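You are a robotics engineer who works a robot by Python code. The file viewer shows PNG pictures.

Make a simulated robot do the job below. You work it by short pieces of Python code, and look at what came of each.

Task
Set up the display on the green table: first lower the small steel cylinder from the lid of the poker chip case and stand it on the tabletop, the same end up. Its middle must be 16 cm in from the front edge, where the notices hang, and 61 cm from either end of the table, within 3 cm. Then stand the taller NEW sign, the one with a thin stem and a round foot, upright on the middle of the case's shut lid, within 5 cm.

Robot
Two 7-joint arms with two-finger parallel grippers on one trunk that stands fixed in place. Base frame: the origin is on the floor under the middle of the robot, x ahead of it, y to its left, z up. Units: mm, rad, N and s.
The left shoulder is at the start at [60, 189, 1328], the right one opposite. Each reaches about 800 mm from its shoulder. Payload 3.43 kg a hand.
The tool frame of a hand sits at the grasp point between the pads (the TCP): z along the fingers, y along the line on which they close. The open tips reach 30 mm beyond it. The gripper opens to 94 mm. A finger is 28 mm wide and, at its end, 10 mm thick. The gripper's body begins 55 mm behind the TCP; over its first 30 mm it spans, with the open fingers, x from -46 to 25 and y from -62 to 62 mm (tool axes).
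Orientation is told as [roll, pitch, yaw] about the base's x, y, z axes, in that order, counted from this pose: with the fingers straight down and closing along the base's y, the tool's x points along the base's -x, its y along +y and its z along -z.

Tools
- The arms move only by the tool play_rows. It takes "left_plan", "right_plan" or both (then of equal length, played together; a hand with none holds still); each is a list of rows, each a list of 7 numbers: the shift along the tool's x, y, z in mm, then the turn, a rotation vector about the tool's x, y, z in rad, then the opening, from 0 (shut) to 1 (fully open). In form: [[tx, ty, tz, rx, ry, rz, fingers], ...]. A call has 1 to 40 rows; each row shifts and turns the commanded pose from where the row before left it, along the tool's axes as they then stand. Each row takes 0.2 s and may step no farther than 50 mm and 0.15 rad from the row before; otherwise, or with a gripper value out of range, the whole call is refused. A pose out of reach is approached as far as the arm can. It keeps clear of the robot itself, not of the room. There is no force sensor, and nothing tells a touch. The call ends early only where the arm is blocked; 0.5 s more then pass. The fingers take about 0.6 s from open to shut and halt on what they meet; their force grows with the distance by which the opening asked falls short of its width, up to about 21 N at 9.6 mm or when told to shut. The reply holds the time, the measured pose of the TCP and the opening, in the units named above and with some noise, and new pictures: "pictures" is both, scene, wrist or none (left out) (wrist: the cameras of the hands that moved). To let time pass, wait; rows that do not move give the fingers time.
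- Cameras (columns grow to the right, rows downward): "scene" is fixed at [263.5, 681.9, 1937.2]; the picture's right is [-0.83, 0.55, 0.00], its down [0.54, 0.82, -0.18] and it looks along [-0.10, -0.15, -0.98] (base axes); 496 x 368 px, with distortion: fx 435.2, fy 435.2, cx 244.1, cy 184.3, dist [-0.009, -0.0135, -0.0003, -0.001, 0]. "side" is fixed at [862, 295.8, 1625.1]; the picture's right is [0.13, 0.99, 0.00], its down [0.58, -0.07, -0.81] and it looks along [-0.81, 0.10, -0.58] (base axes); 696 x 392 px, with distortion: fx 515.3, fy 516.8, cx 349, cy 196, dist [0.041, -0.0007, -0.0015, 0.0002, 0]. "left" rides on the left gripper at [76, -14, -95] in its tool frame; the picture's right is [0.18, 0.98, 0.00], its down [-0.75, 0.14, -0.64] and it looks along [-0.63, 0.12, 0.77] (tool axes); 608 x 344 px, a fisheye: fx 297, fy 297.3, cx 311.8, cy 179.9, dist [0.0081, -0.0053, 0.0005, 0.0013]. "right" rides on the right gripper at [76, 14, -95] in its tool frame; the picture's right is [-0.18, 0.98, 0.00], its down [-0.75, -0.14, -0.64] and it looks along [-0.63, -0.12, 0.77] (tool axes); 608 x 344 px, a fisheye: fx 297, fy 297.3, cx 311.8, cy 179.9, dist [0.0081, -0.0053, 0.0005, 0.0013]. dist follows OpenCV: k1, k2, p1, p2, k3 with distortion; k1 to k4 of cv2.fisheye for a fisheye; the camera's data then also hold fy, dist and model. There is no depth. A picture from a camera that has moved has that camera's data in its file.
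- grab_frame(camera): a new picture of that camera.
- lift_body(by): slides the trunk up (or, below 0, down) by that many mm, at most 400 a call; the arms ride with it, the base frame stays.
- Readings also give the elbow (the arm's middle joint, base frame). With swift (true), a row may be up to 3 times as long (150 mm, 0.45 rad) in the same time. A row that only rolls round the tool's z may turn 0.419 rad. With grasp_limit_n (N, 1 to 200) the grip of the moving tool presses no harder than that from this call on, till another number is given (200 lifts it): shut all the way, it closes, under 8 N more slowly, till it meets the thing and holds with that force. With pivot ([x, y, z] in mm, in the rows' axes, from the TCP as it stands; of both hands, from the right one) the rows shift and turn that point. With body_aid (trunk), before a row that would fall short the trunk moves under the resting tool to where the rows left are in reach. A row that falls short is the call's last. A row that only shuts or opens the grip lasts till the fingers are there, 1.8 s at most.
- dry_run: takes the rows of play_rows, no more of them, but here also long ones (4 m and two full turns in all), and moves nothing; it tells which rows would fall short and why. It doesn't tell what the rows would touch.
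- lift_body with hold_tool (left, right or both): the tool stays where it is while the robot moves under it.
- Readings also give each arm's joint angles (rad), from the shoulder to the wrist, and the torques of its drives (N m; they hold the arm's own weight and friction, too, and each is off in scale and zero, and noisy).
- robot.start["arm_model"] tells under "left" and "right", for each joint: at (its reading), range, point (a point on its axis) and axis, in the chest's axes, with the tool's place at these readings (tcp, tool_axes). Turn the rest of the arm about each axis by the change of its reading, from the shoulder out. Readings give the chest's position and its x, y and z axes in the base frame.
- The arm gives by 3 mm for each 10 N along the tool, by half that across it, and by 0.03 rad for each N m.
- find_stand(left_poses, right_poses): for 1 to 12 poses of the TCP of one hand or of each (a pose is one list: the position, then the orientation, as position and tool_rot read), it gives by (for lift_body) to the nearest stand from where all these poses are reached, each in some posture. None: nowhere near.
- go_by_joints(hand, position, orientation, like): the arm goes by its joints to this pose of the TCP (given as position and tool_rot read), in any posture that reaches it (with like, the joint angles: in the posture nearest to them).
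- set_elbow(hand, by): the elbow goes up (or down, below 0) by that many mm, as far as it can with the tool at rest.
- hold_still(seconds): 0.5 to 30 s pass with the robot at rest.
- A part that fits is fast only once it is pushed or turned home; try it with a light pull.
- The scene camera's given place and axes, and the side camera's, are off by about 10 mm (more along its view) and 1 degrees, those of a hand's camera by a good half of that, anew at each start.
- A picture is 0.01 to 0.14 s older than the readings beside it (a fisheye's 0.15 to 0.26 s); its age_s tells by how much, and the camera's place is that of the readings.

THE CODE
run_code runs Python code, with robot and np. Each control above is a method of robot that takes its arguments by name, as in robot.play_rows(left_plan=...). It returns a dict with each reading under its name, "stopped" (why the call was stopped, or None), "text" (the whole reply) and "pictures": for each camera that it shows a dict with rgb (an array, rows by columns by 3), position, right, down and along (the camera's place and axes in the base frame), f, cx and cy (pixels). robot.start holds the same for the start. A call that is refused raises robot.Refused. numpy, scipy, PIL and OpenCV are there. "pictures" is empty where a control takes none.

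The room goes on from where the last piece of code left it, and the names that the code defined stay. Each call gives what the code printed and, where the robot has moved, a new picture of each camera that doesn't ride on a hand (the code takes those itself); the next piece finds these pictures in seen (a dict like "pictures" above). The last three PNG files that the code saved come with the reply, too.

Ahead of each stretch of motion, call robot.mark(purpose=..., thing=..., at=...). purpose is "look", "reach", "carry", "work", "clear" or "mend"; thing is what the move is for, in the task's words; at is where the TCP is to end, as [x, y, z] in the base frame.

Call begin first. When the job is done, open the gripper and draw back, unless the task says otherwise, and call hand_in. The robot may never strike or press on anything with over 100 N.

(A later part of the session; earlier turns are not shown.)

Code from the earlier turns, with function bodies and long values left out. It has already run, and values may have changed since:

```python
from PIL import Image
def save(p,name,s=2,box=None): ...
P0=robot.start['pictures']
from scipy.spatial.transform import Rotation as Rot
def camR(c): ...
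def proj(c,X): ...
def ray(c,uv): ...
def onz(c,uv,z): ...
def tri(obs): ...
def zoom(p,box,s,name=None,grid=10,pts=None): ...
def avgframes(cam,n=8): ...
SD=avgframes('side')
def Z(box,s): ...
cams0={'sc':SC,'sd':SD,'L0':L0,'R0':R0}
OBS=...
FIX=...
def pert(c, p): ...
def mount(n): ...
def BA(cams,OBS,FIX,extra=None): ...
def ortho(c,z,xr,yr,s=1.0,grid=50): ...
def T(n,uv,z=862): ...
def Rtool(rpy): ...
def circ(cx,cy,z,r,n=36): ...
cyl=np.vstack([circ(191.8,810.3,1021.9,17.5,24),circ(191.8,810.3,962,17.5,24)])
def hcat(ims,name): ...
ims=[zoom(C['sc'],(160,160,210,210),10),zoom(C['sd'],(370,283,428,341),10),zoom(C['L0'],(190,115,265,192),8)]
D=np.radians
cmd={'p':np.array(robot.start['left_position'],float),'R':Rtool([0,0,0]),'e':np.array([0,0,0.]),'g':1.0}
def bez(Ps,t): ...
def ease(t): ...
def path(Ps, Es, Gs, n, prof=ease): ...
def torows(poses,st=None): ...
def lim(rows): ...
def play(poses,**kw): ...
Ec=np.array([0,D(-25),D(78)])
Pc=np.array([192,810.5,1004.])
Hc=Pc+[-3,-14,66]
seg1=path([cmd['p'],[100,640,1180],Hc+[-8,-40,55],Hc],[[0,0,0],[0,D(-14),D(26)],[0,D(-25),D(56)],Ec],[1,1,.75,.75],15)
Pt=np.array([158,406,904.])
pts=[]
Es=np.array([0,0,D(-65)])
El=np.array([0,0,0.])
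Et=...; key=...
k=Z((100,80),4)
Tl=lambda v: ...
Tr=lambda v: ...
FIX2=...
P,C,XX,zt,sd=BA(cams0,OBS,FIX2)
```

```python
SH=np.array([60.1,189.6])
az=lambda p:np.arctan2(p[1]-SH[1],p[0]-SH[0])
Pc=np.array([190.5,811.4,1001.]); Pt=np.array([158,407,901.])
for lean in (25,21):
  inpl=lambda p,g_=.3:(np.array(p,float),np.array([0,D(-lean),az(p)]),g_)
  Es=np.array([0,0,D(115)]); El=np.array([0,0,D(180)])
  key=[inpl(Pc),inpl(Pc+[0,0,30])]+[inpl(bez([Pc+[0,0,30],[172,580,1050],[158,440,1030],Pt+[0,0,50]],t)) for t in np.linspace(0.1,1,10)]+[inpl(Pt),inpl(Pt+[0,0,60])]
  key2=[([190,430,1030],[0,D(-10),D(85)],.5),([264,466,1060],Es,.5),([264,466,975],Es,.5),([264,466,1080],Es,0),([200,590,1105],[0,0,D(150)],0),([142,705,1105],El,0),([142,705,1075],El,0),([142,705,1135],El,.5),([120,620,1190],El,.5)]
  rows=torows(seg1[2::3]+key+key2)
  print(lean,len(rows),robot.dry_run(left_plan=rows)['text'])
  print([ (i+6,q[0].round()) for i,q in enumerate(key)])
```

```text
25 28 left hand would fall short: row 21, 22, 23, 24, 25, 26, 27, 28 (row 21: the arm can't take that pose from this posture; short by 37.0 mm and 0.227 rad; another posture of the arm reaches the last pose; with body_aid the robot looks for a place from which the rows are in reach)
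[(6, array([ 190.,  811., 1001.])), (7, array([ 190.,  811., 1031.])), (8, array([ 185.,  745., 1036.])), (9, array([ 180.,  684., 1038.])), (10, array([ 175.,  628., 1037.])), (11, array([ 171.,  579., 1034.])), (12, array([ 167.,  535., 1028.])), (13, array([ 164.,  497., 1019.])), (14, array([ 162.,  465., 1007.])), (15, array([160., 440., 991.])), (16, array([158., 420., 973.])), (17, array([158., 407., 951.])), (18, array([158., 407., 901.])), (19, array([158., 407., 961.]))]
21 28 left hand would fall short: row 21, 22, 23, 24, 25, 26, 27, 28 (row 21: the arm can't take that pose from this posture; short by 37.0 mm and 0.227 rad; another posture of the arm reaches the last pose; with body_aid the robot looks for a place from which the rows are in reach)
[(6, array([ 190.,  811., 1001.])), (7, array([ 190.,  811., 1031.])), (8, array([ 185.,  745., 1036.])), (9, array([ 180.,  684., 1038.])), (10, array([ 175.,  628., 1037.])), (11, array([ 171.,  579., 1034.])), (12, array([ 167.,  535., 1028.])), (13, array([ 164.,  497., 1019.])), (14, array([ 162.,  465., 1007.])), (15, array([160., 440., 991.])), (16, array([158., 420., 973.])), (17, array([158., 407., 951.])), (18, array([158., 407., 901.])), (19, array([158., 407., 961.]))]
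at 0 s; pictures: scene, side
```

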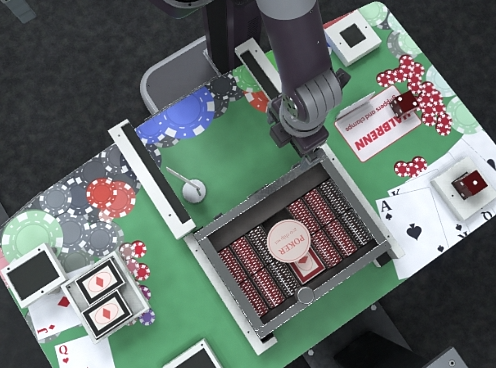

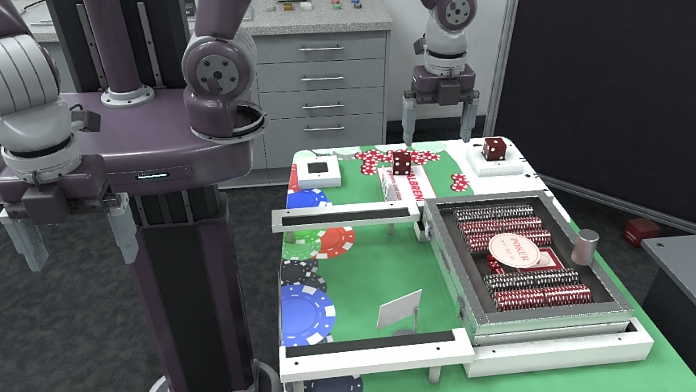

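```python
def ori(p,lean,tw):
    # lean (deg) outward in the arm's plane, then twist (deg) about the fingers
    return Rot.from_euler('ZYZ',[az(p),D(-lean),D(tw)]).as_euler('xyz') if abs(lean)>1e-9 else np.array([0,0,az(p)+D(tw)])
def path2(Ps,Ls,Ts,Gs,n,prof=ease):
    out=[]
    for i in range(1,n+1):
        t=prof(i/n); p=bez(Ps,t); s=lambda V:float(bez([[x] for x in V],t)[0])
        out.append((p,ori(p,s(Ls),s(Ts)),s(Gs)))
    return out
LEAN=24
Ps=np.array([264,466,972.]); Pl=np.array([142,705,1070.])
twS=115-np.degrees(az(Ps)); twL=180-np.degrees(az(Pl)); print(twS,twL)
Hc=Pc+[-3,-14,66]
seg1=path2([cmd['p'],[100,640,1180],Hc+[-8,-40,55],Hc],[0,14,LEAN,LEAN],[-np.degrees(az(cmd['p'])),-55,-25,0],[1,1,.75,.75],17)
print(lim(torows(seg1)),robot.dry_run(left_plan=torows(seg1))['text'])
ip=lambda p,l=LEAN,tw=0,g_=.3:(np.array(p,float),ori(p,l,tw),g_)
key=[ip(Pc),ip(Pc+[0,0,30])]+[ip(bez([Pc+[0,0,30],[172,580,1050],[158,440,1030],Pt+[0,0,50]],t)) for t in np.linspace(0.1,1,8)]+[ip(Pt)]
s3=path2([Pt,Pt+[0,0,110],[190,425,1060],Ps+[0,0,75]],[LEAN,LEAN,5,0],[0,0,20,twS],[.7,.7,.5,.5],10)
s4=[ip(Ps,0,twS)]+path2([Ps,Ps+[0,0,170],[200,560,1130],Pl+[0,0,25]],[0,0],[twS,twS,twL,twL],[0,0],8)+[ip(Pl,0,twL),ip(Pl+[0,0,60],0,twL),ip([125,620,1190],0,twL)]
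rows=torows(seg1[1::3]+key+s3+s4)
print(len(rows),robot.dry_run(left_plan=rows)['text'])
```

```text
61.41615845536163 99.02913299877389
(17, np.float64(31.6), np.float64(0.132)) every row is in reach
39 every row is in reach
at 0 s; pictures: scene, side
```

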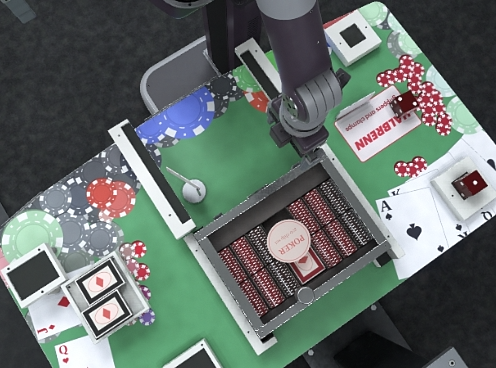

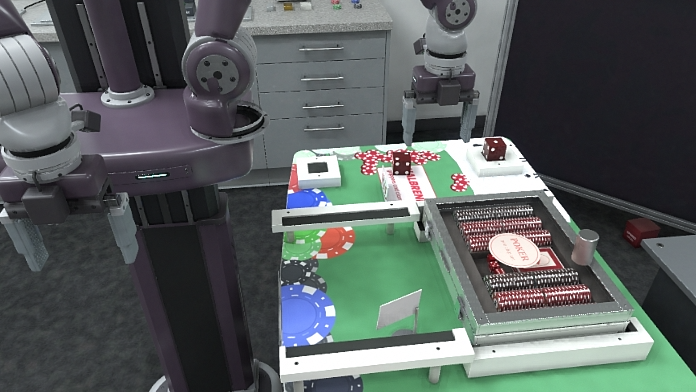

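```python
seg1=path2([cmd['p'],[100,640,1180],Hc+[-8,-40,55],Hc],[0,14,LEAN,LEAN],[-np.degrees(az(cmd['p'])),-55,-25,0],[1,1,.75,.75],16)
robot.mark(purpose='reach',thing='small steel cylinder',at=[float(x) for x in Pc])
r=play(seg1); r1=r
L1=avgframes('left'); SC1=avgframes('scene'); SD1=avgframes('side')
cL1=pert(L1,P['L'])
cyl=np.vstack([circ(190.5,811.4,1018.3,17.5,24),circ(190.5,811.4,960,17.5,24)])
zoom(L1,(0,0,608,344),2.7,'a.png',pts=proj(cL1,cyl))
zoom(SD1,(400,0,696,330),3.5,'b.png')
```

```text
(16, np.float64(33.8), np.float64(0.141))
stopped None
clock: 4.3
left_position: [187.0, 795.5, 1066.1]
left_tool_rot: [0.004, -0.418, 1.363]
left_gripper_width: 70.0
left_joint angles: [1.363, 1.134, 0.148, 1.0, -0.009, 0.44, 0.01]
left_joint torques: [-0.05, -18.93, -9.86, -4.63, 0.21, -0.57, -0.18]
left_elbow: [124.6, 489.2, 1406.8]
right_position: [348.4, 32.8, 1223.1]
right_tool_rot: [-0.002, 0.002, 0.0]
right_gripper_width: 93.8
right_joint angles: [-0.651, 0.169, 0.44, 1.745, 0.0, 0.787, 0.651]
right_joint torques: [-0.28, -10.6, -6.07, -4.3, 0.13, 0.06, 0.04]
right_elbow: [174.0, -99.1, 1593.5]
left joints allow a turn about the tool's z of: [2.967, -2.967]
trunk travel left (down, up): [-900.0, 90.0]
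chest position: [0.8, 3.3, 1327.0]
chest axes: [[1.0, 0.0, -0.0006], [0.0, 1.0, -0.0023], [0.0006, 0.0023, 1.0]]
cmd [ 187.5  797.4 1067. ] [ 0.    -0.419  1.364]
at 4 s; pictures: scene, side, a.png, b.png
```

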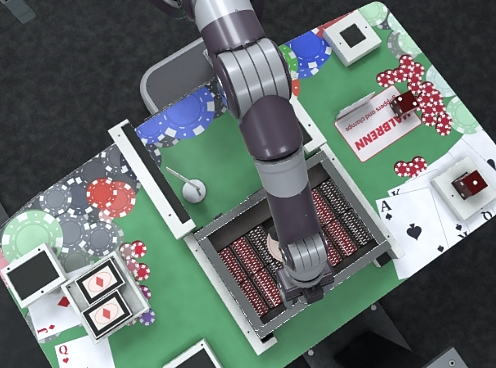

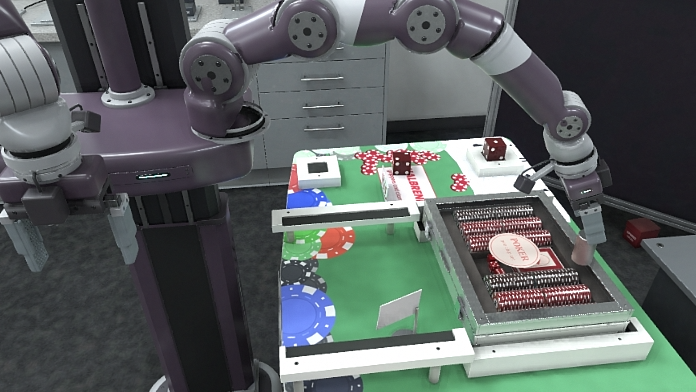

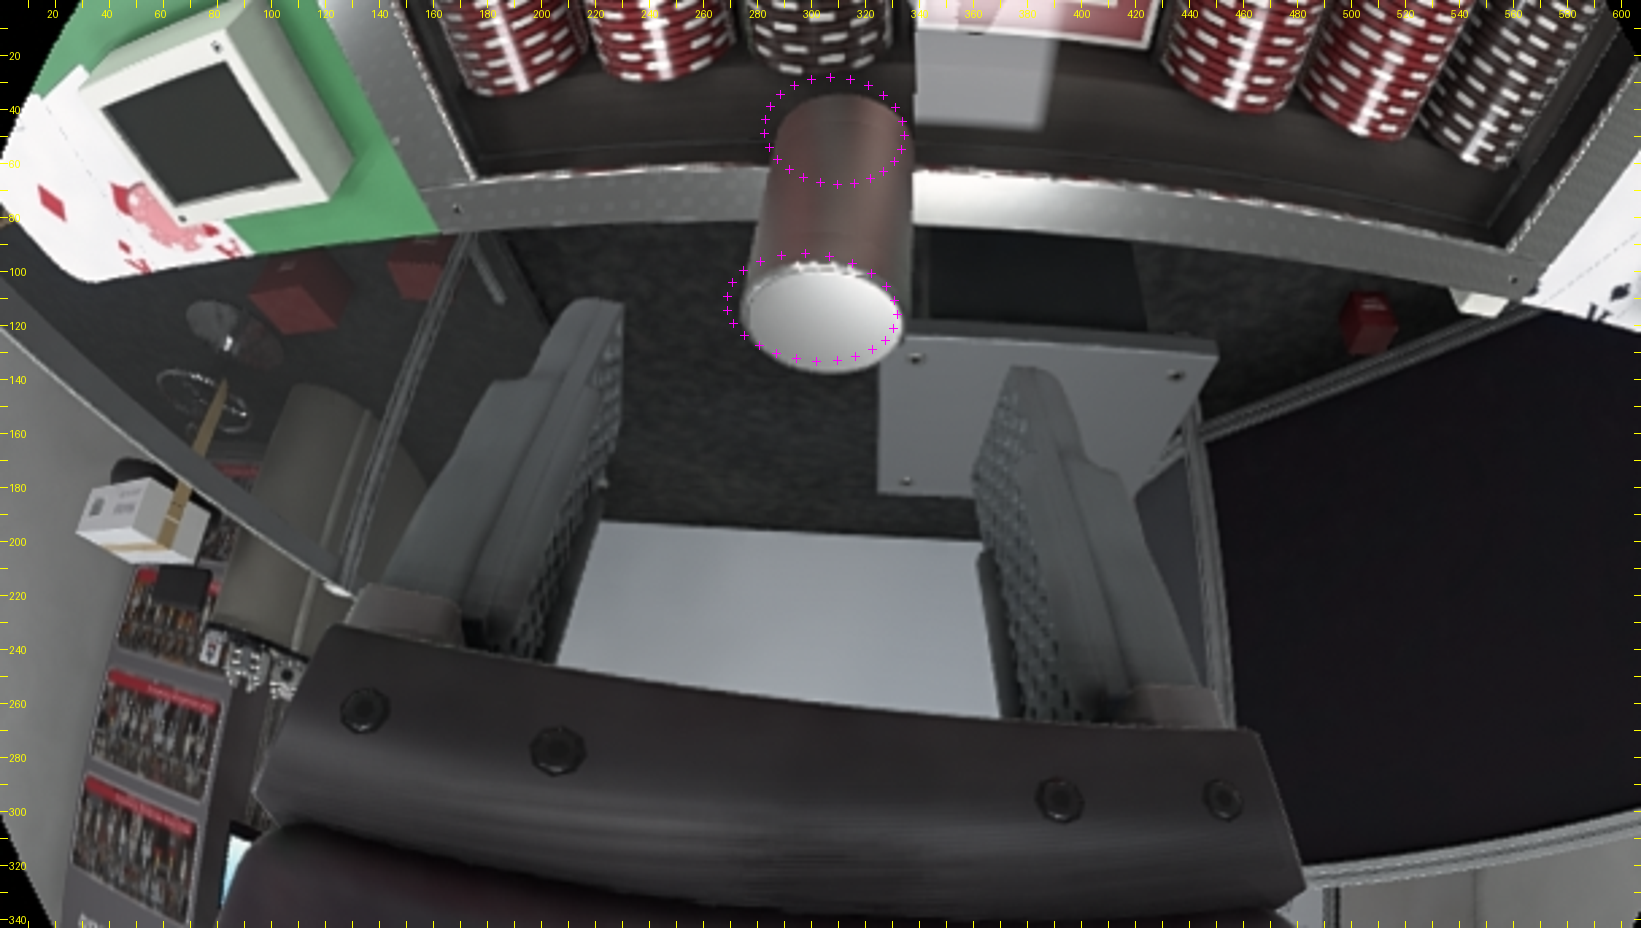

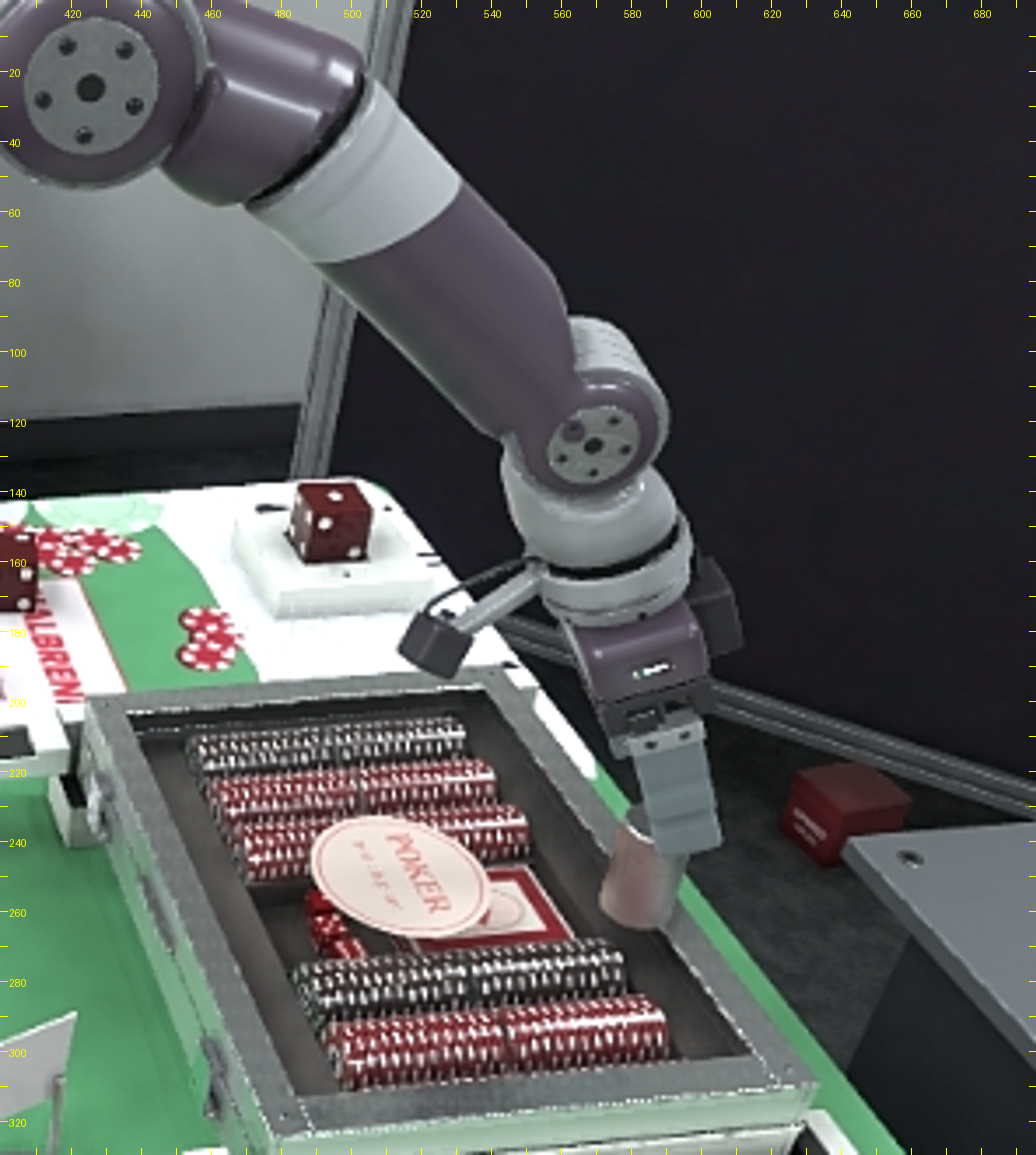

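```python
m=Z((0,0),2.7); n_=Z((400,0),3.5)
cams=dict(cams0); cams['L1']=L1
OBS['riv1']['L1']=m(457,208); OBS['riv2']['L1']=m(1513,279); OBS['q4']['L1']=m(216,47); OBS['cyltop']['L1']=m(823,318)
def toolpose(c):
    # tool pose from a hand picture's nominal camera data
    Rc=camR(c); Rn=camR(P0['left'])@Rtool(robot.start['left_tool_rot'])
    Rt=Rc.T@Rn
    off=Rtool(robot.start['left_tool_rot']).T@(P0['left']['position']-np.array(robot.start['left_position']))
    return c['position']-Rt@off,Rt
p1,R1=toolpose(L1); print(p1,r1['left_position'])
T1=lambda v:p1+R1@np.array(v,float)
FIX3=FIX2+[('L1',m(621,305),T1([14,-35,29])),('L1',m(623,425),T1([-14,-35,29])),('L1',m(1012,368),T1([14,35,29])),('L1',m(972,472),T1([-14,35,29])),('sd',n_(655,851),T1([14,-44,30])),('sd',n_(721,845),T1([-14,-44,30]))]
P,C,XX,zt,sd=BA(cams,OBS,FIX3)
for mm in P: print(mm,P[mm][:3].round(1),np.degrees(P[mm][3:]).round(2))
print('zt',zt,sd[24])
for kk in ['cyltop','poker','riv1','riv2','riv3','q4','foot','sgT2','rs2']: print(kk,XX[kk].round(1),[np.round(proj(C[n],XX[kk])[0]-uv,1) for n,uv in OBS[kk].items()])
for n,uv,X in FIX3: print(n,(proj(C[n],X)-uv).round(1))
ct=XX['cyltop']
cyl=np.vstack([circ(ct[0],ct[1],ct[2],17,24),circ(ct[0],ct[1],ct[2]-56,17,24)])
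ims=[zoom(C['L1'],(260,20,350,150),6,pts=proj(C['L1'],cyl)),zoom(C['sd'],(565,225,605,270),12,pts=proj(C['sd'],cyl)),zoom(C['L0'],(448,152,494,205),10,pts=proj(C['L0'],cyl))]
hcat(ims,'a.png')
```

```text
[ 186.44109046  797.27731173 1066.76709671] [187.0, 795.5, 1066.1]
sc [-2.7 -0.9 -5.1] [ 0.33 -0.64  0.33]
sd [ 1.9 -8.2  6.3] [0.34 0.5  0.26]
L [ 6.7 -2.9 -3.5] [ 0.04 -0.17  0.06]
R [ 2.5 -1.6 -8.5] [-0.13  0.13  0.47]
zt 857.9959212431448 1.409024079470675
cyltop [ 188.4  812.4 1018.8] [array([0.1, 0.2]), array([-0.4, -0.1]), array([ 0.2, -0.4]), array([-0.2,  0. ])]
poker [145.6 702.1 954.3] [array([0.2, 0. ]), array([-0.8,  0.3]), array([0.3, 0.3])]
riv1 [306.  832.8 959.6] [array([-0.2,  0.1]), array([ 0.2, -0.3]), array([ 0. , -0.1])]
riv2 [-28.7 830.7 961. ] [array([-0.1,  0.1]), array([-0. , -0.1]), array([0. , 0.1])]
riv3 [306.8 582.4 961.3] [array([-0.4,  0.1]), array([0.3, 0.1])]
q4 [440.3 790.2 889.1] [array([-0.,  0.]), array([ 0.2, -0. ]), array([-0.1, -0. ])]
foot [263.9 471.2 862.8] [array([0., 0.]), array([-0., -0.])]
sgT2 [250.  494.8 980.8] [array([ 0.1, -0.5]), array([0.7, 0.2]), array([-0.2, -0. ])]
rs2 [341.3 502.3 939.6] [array([-0.2,  0.1]), array([-0.1, -0. ]), array([ 0. , -0.1]), array([ 0.2, -0.1])]
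sd [[ 0.8 -0.6]]
sd [[ 0.8 -1. ]]
sd [[ 0.4 -0.5]]
sd [[-0.9 -0.8]]
sc [[-0.  -0.4]]
L0 [[1.2 0. ]]
L0 [[1. 1.]]
L0 [[ 0.1 -0.9]]
L0 [[-1.8  0.1]]
L1 [[ 2.7 -0.9]]
L1 [[0.2 1.2]]
L1 [[-0.9 -1.5]]
L1 [[-1.5  2.7]]
sd [[1.7 1.6]]
sd [[ 0.4 -0.8]]
at 4 s; pictures: a.png
```

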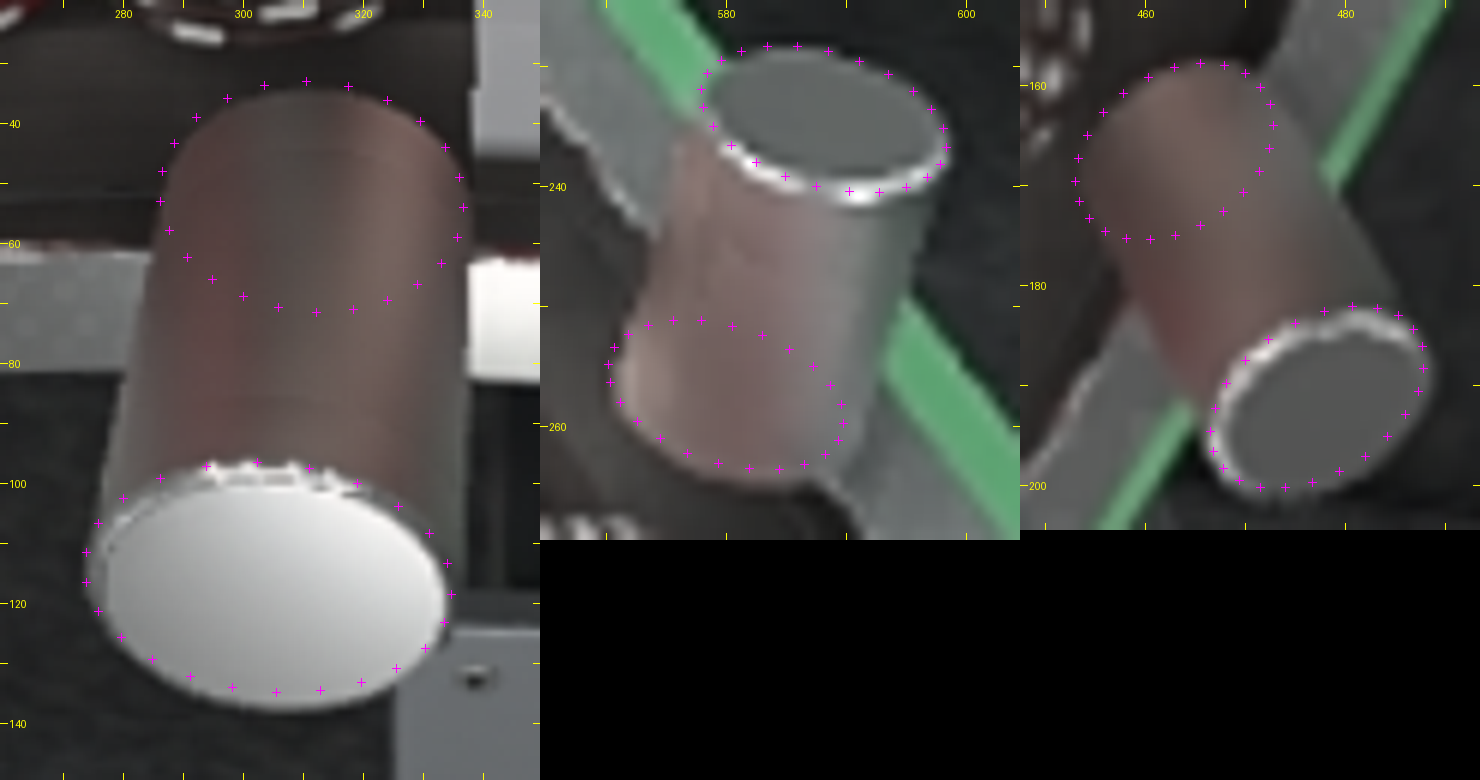

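```python
Pc=np.array([189.2,813.6,1001.5])
seg=path2([cmd['p'],Pc+[0,-3,30],Pc],[LEAN,LEAN],[0,0],[.75,.6],5)
seg.append((seg[-1][0],seg[-1][1],0.0))
print(robot.dry_run(left_plan=torows(seg))['text'])
r=play(seg); r2=r
L2=avgframes('left'); SD2=avgframes('side')
zoom(L2,(0,0,608,344),2.5,'a.png')
zoom(SD2,(520,180,640,290),7,'b.png')
```

```text
every row is in reach
(6, np.float64(20.9), np.float64(0.001))
stopped None
clock: 6.6
left_position: [188.5, 810.3, 1001.7]
left_tool_rot: [-0.002, -0.417, 1.364]
left_gripper_width: 38.3
left_joint angles: [1.368, 1.388, 0.093, 0.778, 0.005, 0.461, -0.009]
left_joint torques: [0.03, -19.09, -10.14, -4.76, 0.0, -0.43, -0.14]
left_elbow: [124.7, 501.6, 1337.4]
right_position: [348.5, 32.9, 1223.1]
right_tool_rot: [-0.002, 0.002, 0.0]
right_gripper_width: 93.8
right_joint angles: [-0.651, 0.168, 0.44, 1.745, 0.0, 0.787, 0.649]
right_joint torques: [-0.3, -10.78, -5.98, -4.41, 0.12, 0.03, 0.05]
right_elbow: [176.9, -103.1, 1596.0]
left joints allow a turn about the tool's z of: [2.967, -2.967]
trunk travel left (down, up): [-900.0, 90.0]
chest position: [0.8, 3.5, 1327.0]
chest axes: [[1.0, 0.0, -0.0007], [0.0, 1.0, -0.0025], [0.0007, 0.0025, 1.0]]
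cmd [ 189.2  813.6 1001.5] [-0.    -0.419  1.367]
at 7 s; pictures: scene, side, a.png, b.png
```

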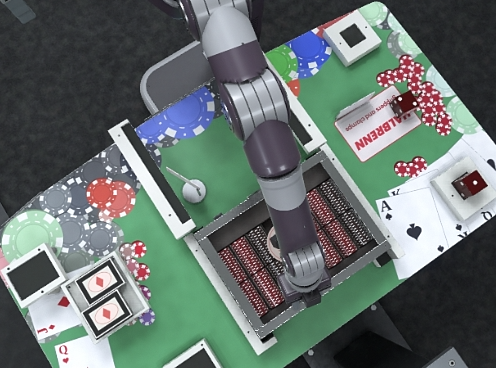

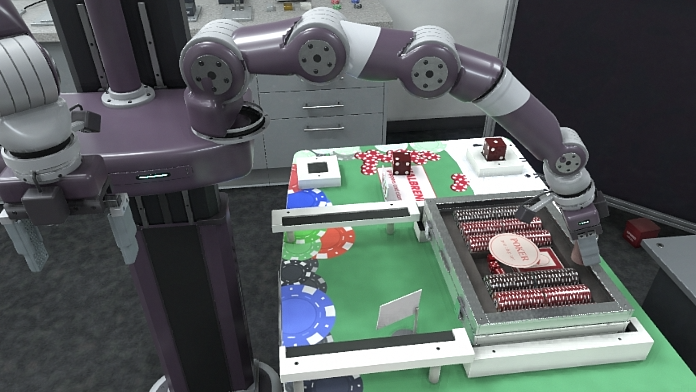

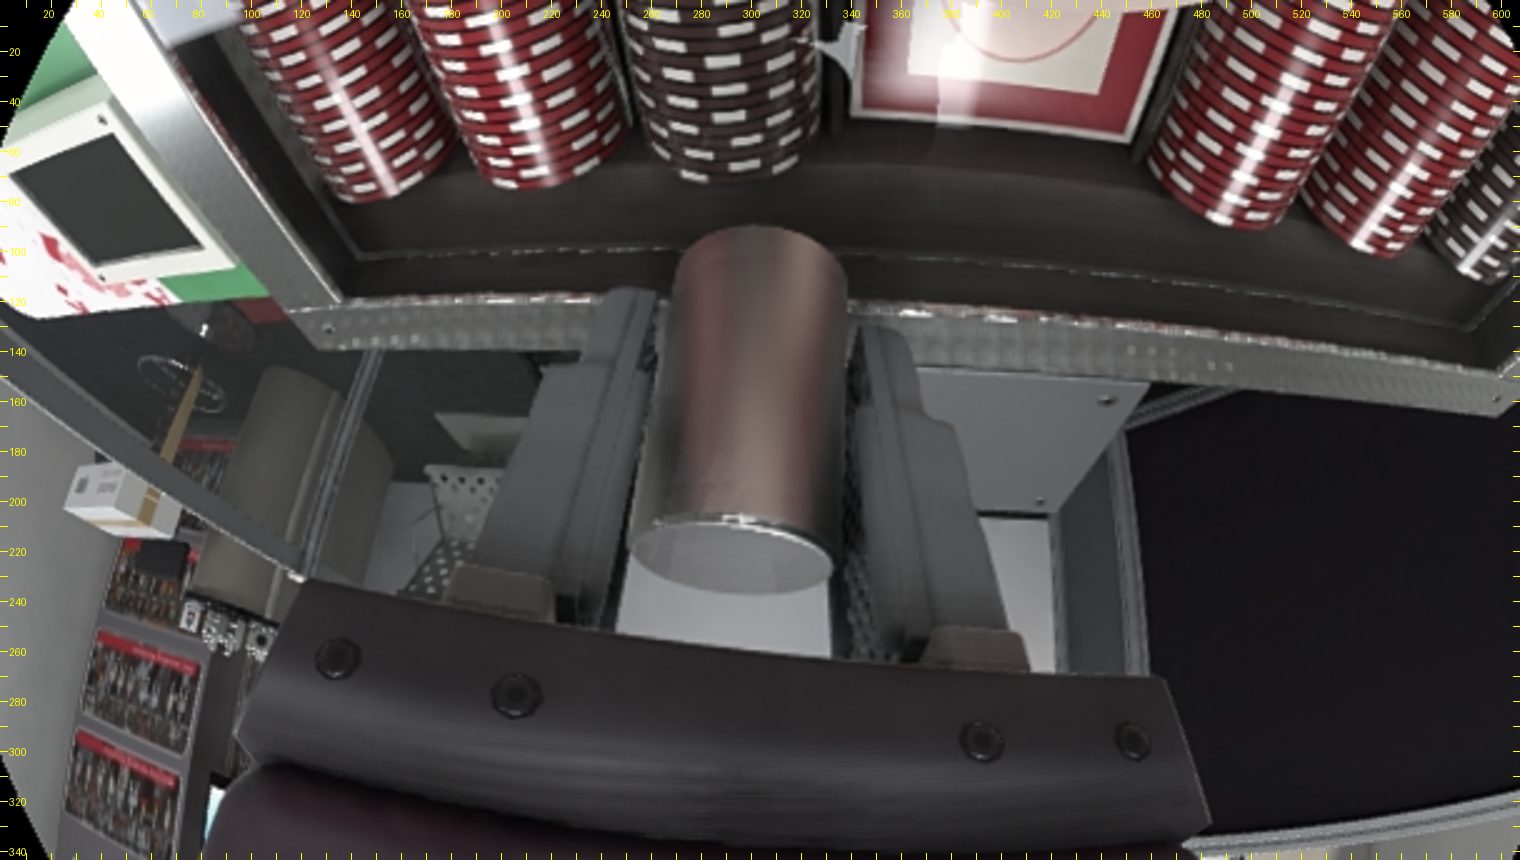

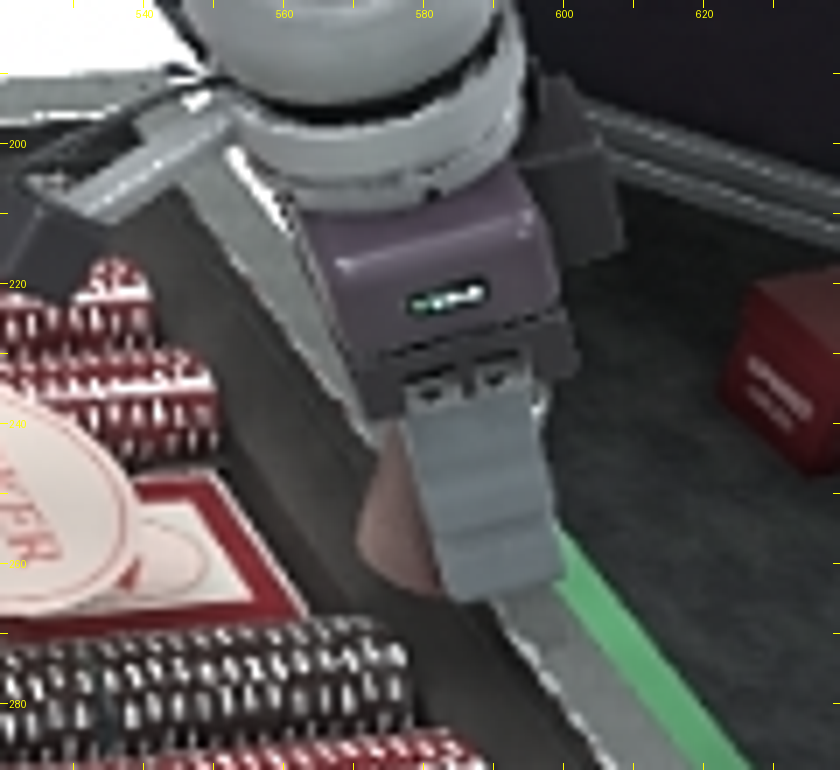

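```python
r=robot.hold_still(seconds=0.5); print(r['left_gripper_width'],r['left_position'],r['left_tool_rot'],r['clock'])
L2=avgframes('left'); cL2=pert(L2,P['L']); p2,R2=toolpose(L2); print(p2)
w=r['left_gripper_width']/2
cyl=np.vstack([circ(188.4,813,1018.8,17,24),circ(188.4,813,960.5,17,24)])
fp=[p2+R2@np.array([x,sy*w,z]) for sy in(-1,1) for x in(-14,14) for z in(30,15,0,-15,-30)]
zoom(L2,(200,70,400,280),6,'a.png',pts=proj(cL2,np.vstack([cyl,fp])))
```

```text
38.3 [188.5, 810.4, 1001.7] [0.0, -0.417, 1.364] 7.1
[ 187.21514857  812.43055612 1002.81944719]
at 7 s; pictures: scene, side, a.png
```

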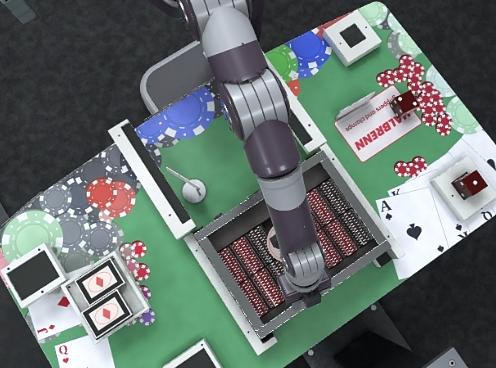

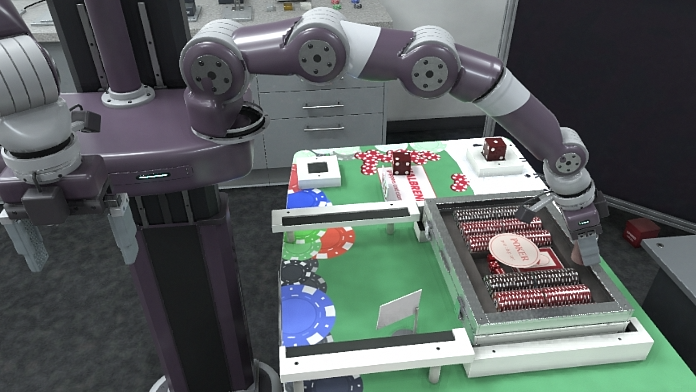

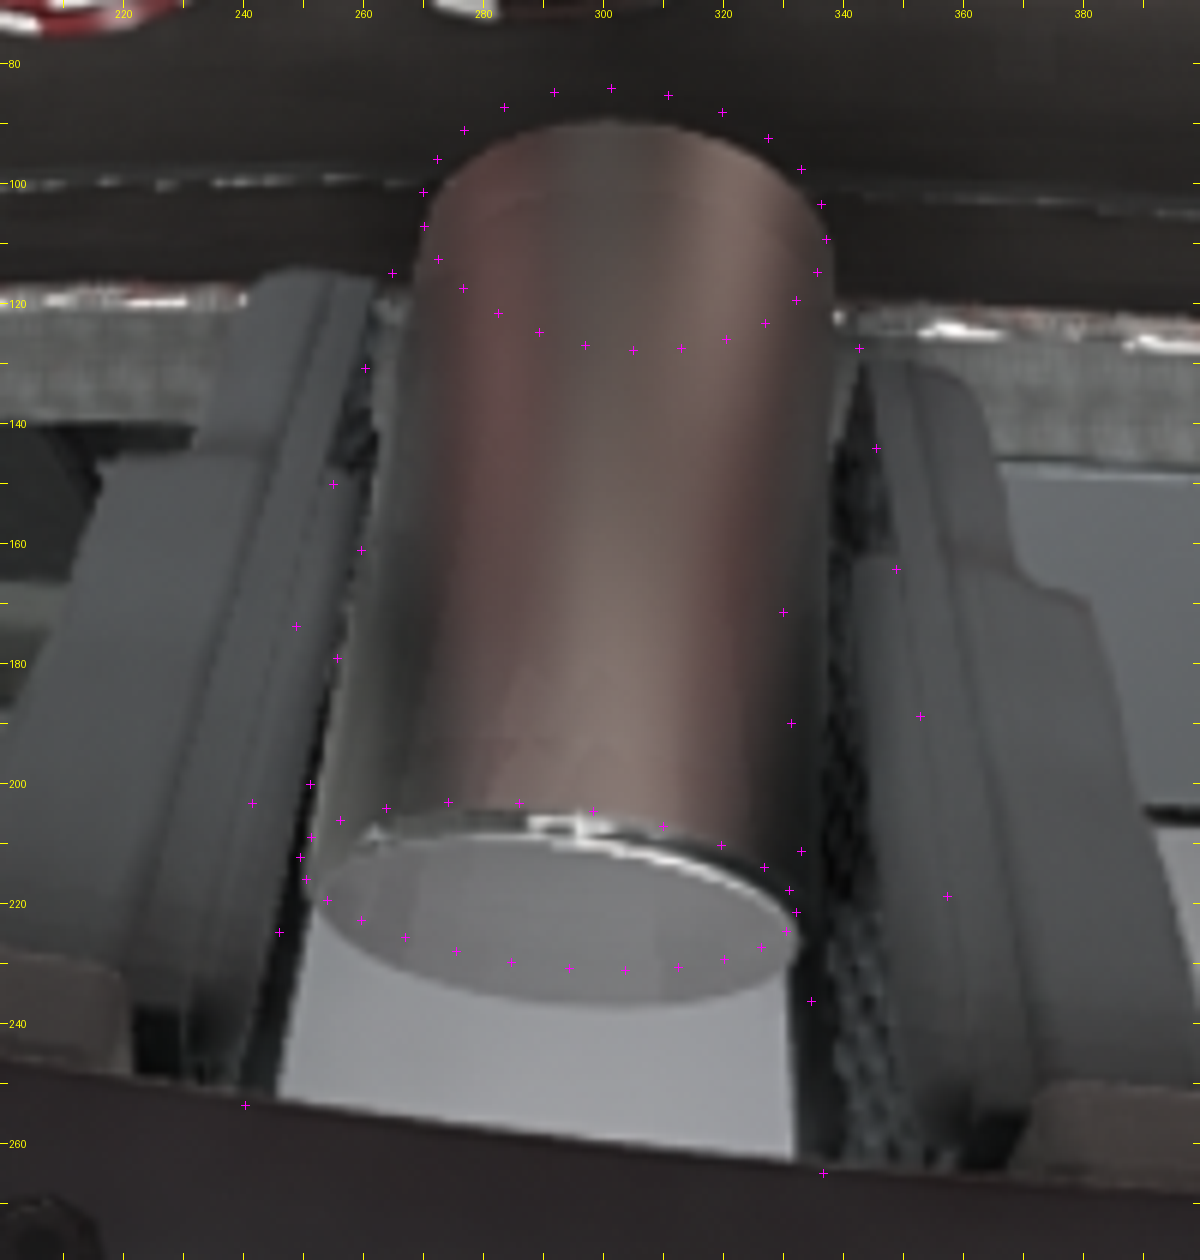

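```python
Pt=np.array([158,407,899.]); Ht=Pt+[0,0,28]
def arclen(Ps,n,prof=ease):
    ts=np.linspace(0,1,400); Q=np.array([bez(Ps,t) for t in ts]); s=np.r_[0,np.cumsum(np.linalg.norm(np.diff(Q,axis=0),axis=1))]
    return lambda u:float(np.interp(prof(u)*s[-1],s,ts))
Ps_=[cmd['p'],cmd['p']+[0,0,70],[175,650,1040],[158,407,1070],Ht]
seg=path2(Ps_,[LEAN,LEAN],[0,0],[0,0],18,prof=arclen(Ps_,18))
for q in seg: print(q[0].round(0),end=' ')
rows=torows(seg); print(lim(rows)); t=robot.dry_run(left_plan=rows)['text']; print(t)
if 'every row' in t and lim(rows)[1]<50:
    robot.mark(purpose='carry',thing='small steel cylinder',at=[float(x) for x in Pt])
    r=play(seg); r3=r
    L3=avgframes('left'); SD3=avgframes('side'); SC3=avgframes('scene')
    zoom(L3,(0,0,608,344),2.7,'a.png'); zoom(SD3,(230,130,480,392),5,'b.png')
```

```text
[ 189.  813. 1005.] [ 189.  810. 1016.] [ 188.  799. 1028.] [ 186.  776. 1038.] [ 184.  747. 1044.] [ 181.  713. 1047.] [ 178.  675. 1048.] [ 175.  634. 1046.] [ 172.  593. 1043.] [ 169.  551. 1038.] [ 166.  512. 1029.] [ 163.  476. 1017.] [ 161.  445. 1000.] [159. 424. 980.] [158. 412. 959.] [158. 408. 942.] [158. 407. 931.] [158. 407. 927.] (18, np.float64(42.0), np.float64(0.03))
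every row is in reach
(18, np.float64(42.0), np.float64(0.03))
stopped None
clock: 11.7
left_position: [157.0, 404.7, 926.7]
left_tool_rot: [0.004, -0.418, 1.151]
left_gripper_width: 0.0
left_joint angles: [1.145, 0.878, 0.942, 1.885, 0.005, -0.984, 0.0]
left_joint torques: [-0.27, -9.99, -2.97, 1.87, 0.14, -0.46, -0.12]
left_elbow: [172.6, 432.7, 1364.1]
right_position: [348.4, 32.7, 1223.1]
right_tool_rot: [-0.002, 0.001, 0.0]
right_gripper_width: 93.8
right_joint angles: [-0.653, 0.157, 0.492, 1.716, 0.0, 0.778, 0.654]
right_joint torques: [-0.33, -10.71, -6.05, -4.28, 0.12, 0.04, 0.04]
right_elbow: [180.4, -98.0, 1598.2]
left joints allow a turn about the tool's z of: [2.967, -2.967]
trunk travel left (down, up): [-900.0, 90.0]
chest position: [1.3, 1.6, 1334.4]
chest axes: [[1.0, 0.0, -0.0006], [0.0, 1.0, -0.0014], [0.0006, 0.0014, 1.0]]
cmd [158. 407. 927.] [ 0.    -0.419  1.148]
at 12 s; pictures: scene, side, a.png, b.png
```

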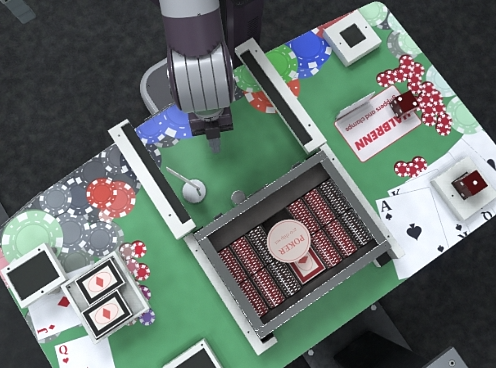

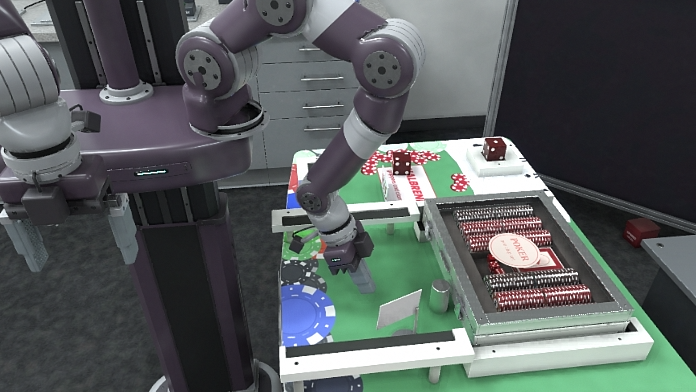

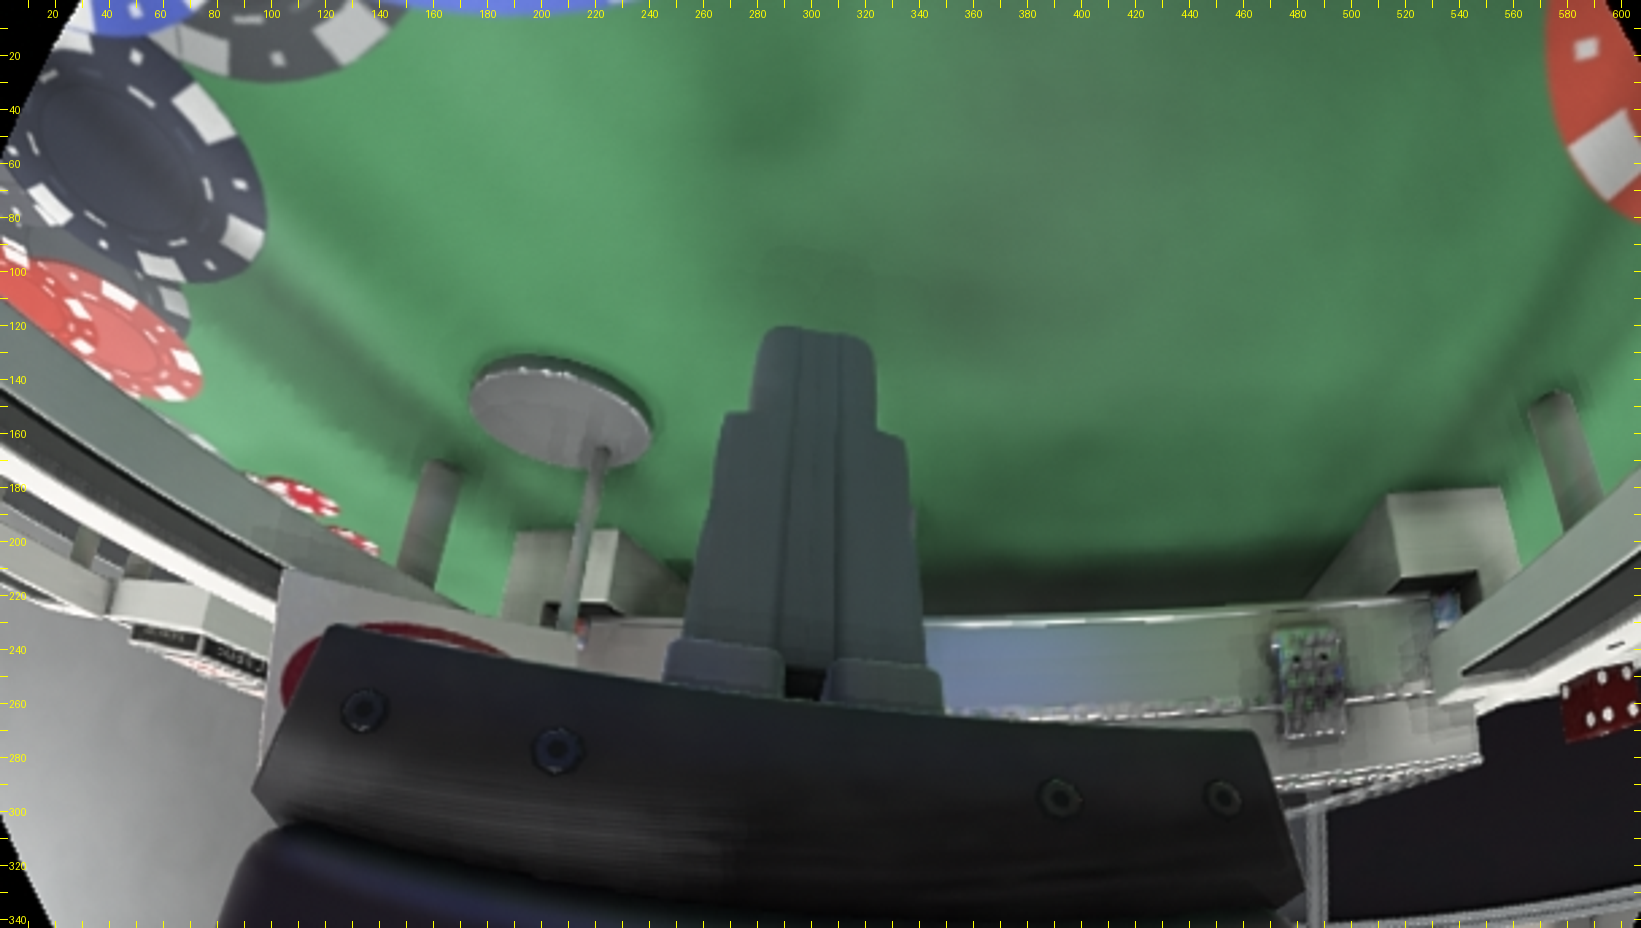

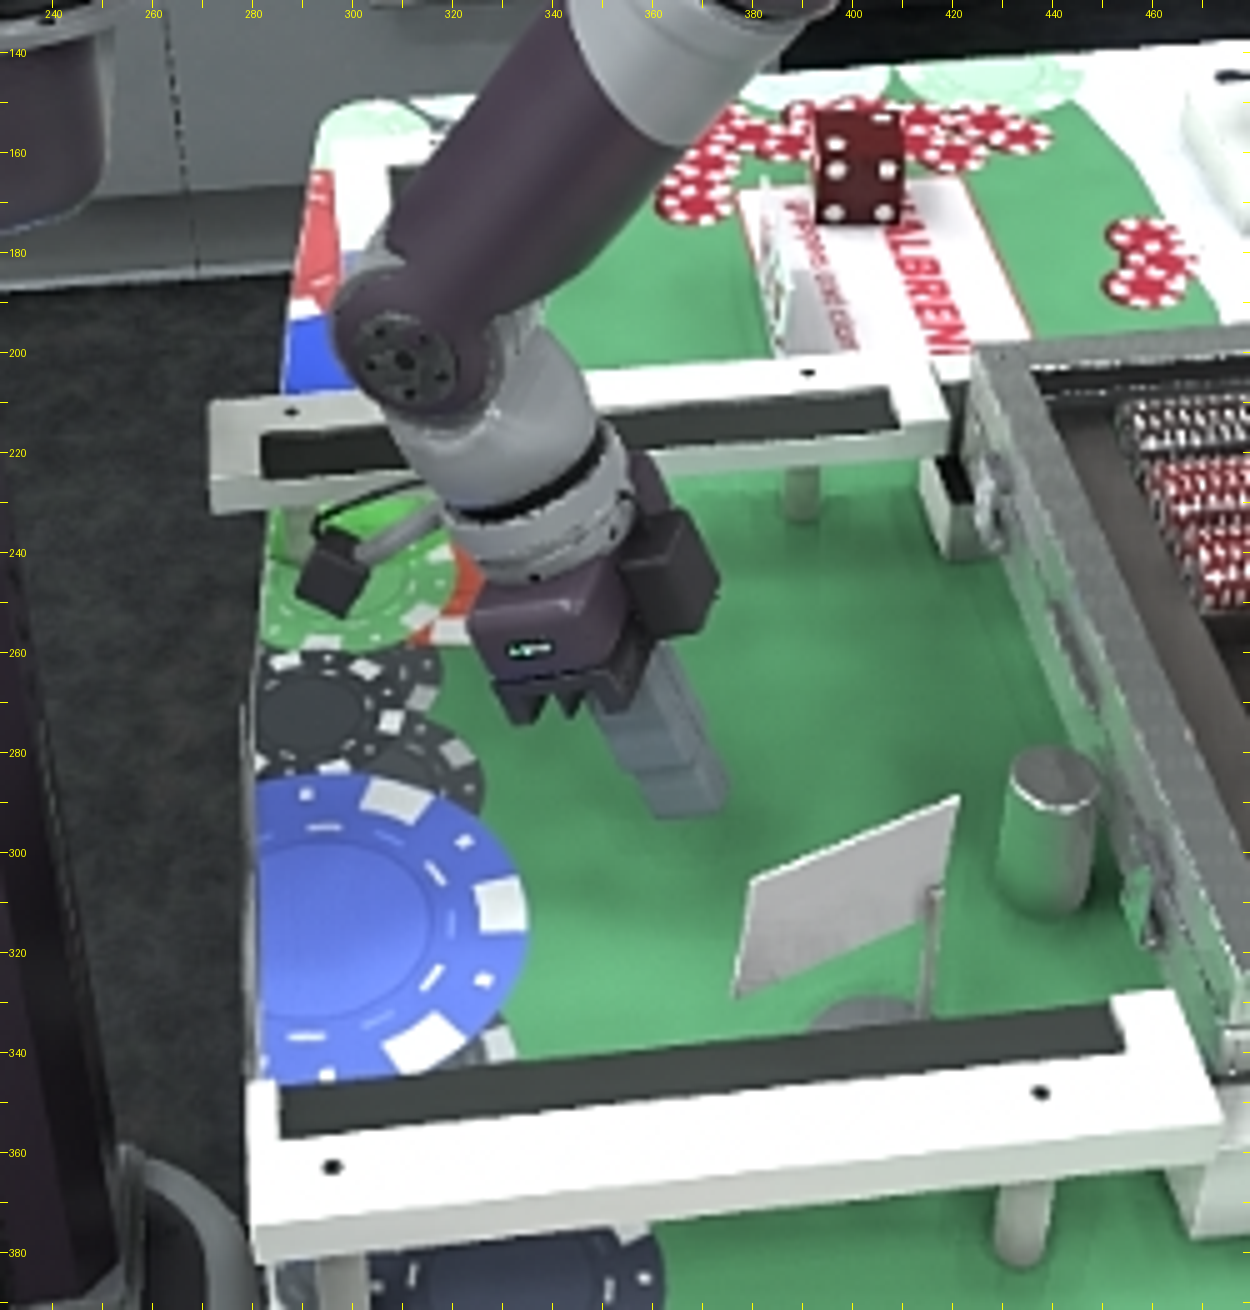

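```python
def enh(p,lo=20,hi=150):
    x=np.clip((p['rgb'].astype(float)-lo)/(hi-lo),0,1)**0.8*255; return x.astype(np.uint8)
hcat([zoom(enh(L2),(200,95,290,265),5.5),zoom(enh(L2),(320,95,410,265),5.5)],'a.png')
hcat([zoom(enh(L1),(140,95,250,265),5),zoom(enh(L1),(345,95,455,270),5),zoom(enh(L3),(240,105,360,270),5)],'b.png')
hcat([zoom(SD3,(420,270,465,320),14),zoom(SC3,(220,180,260,215),14),zoom(SD,(565,225,605,270),14)],'c.png')
```

```text
at 12 s; pictures: a.png, b.png, c.png
```

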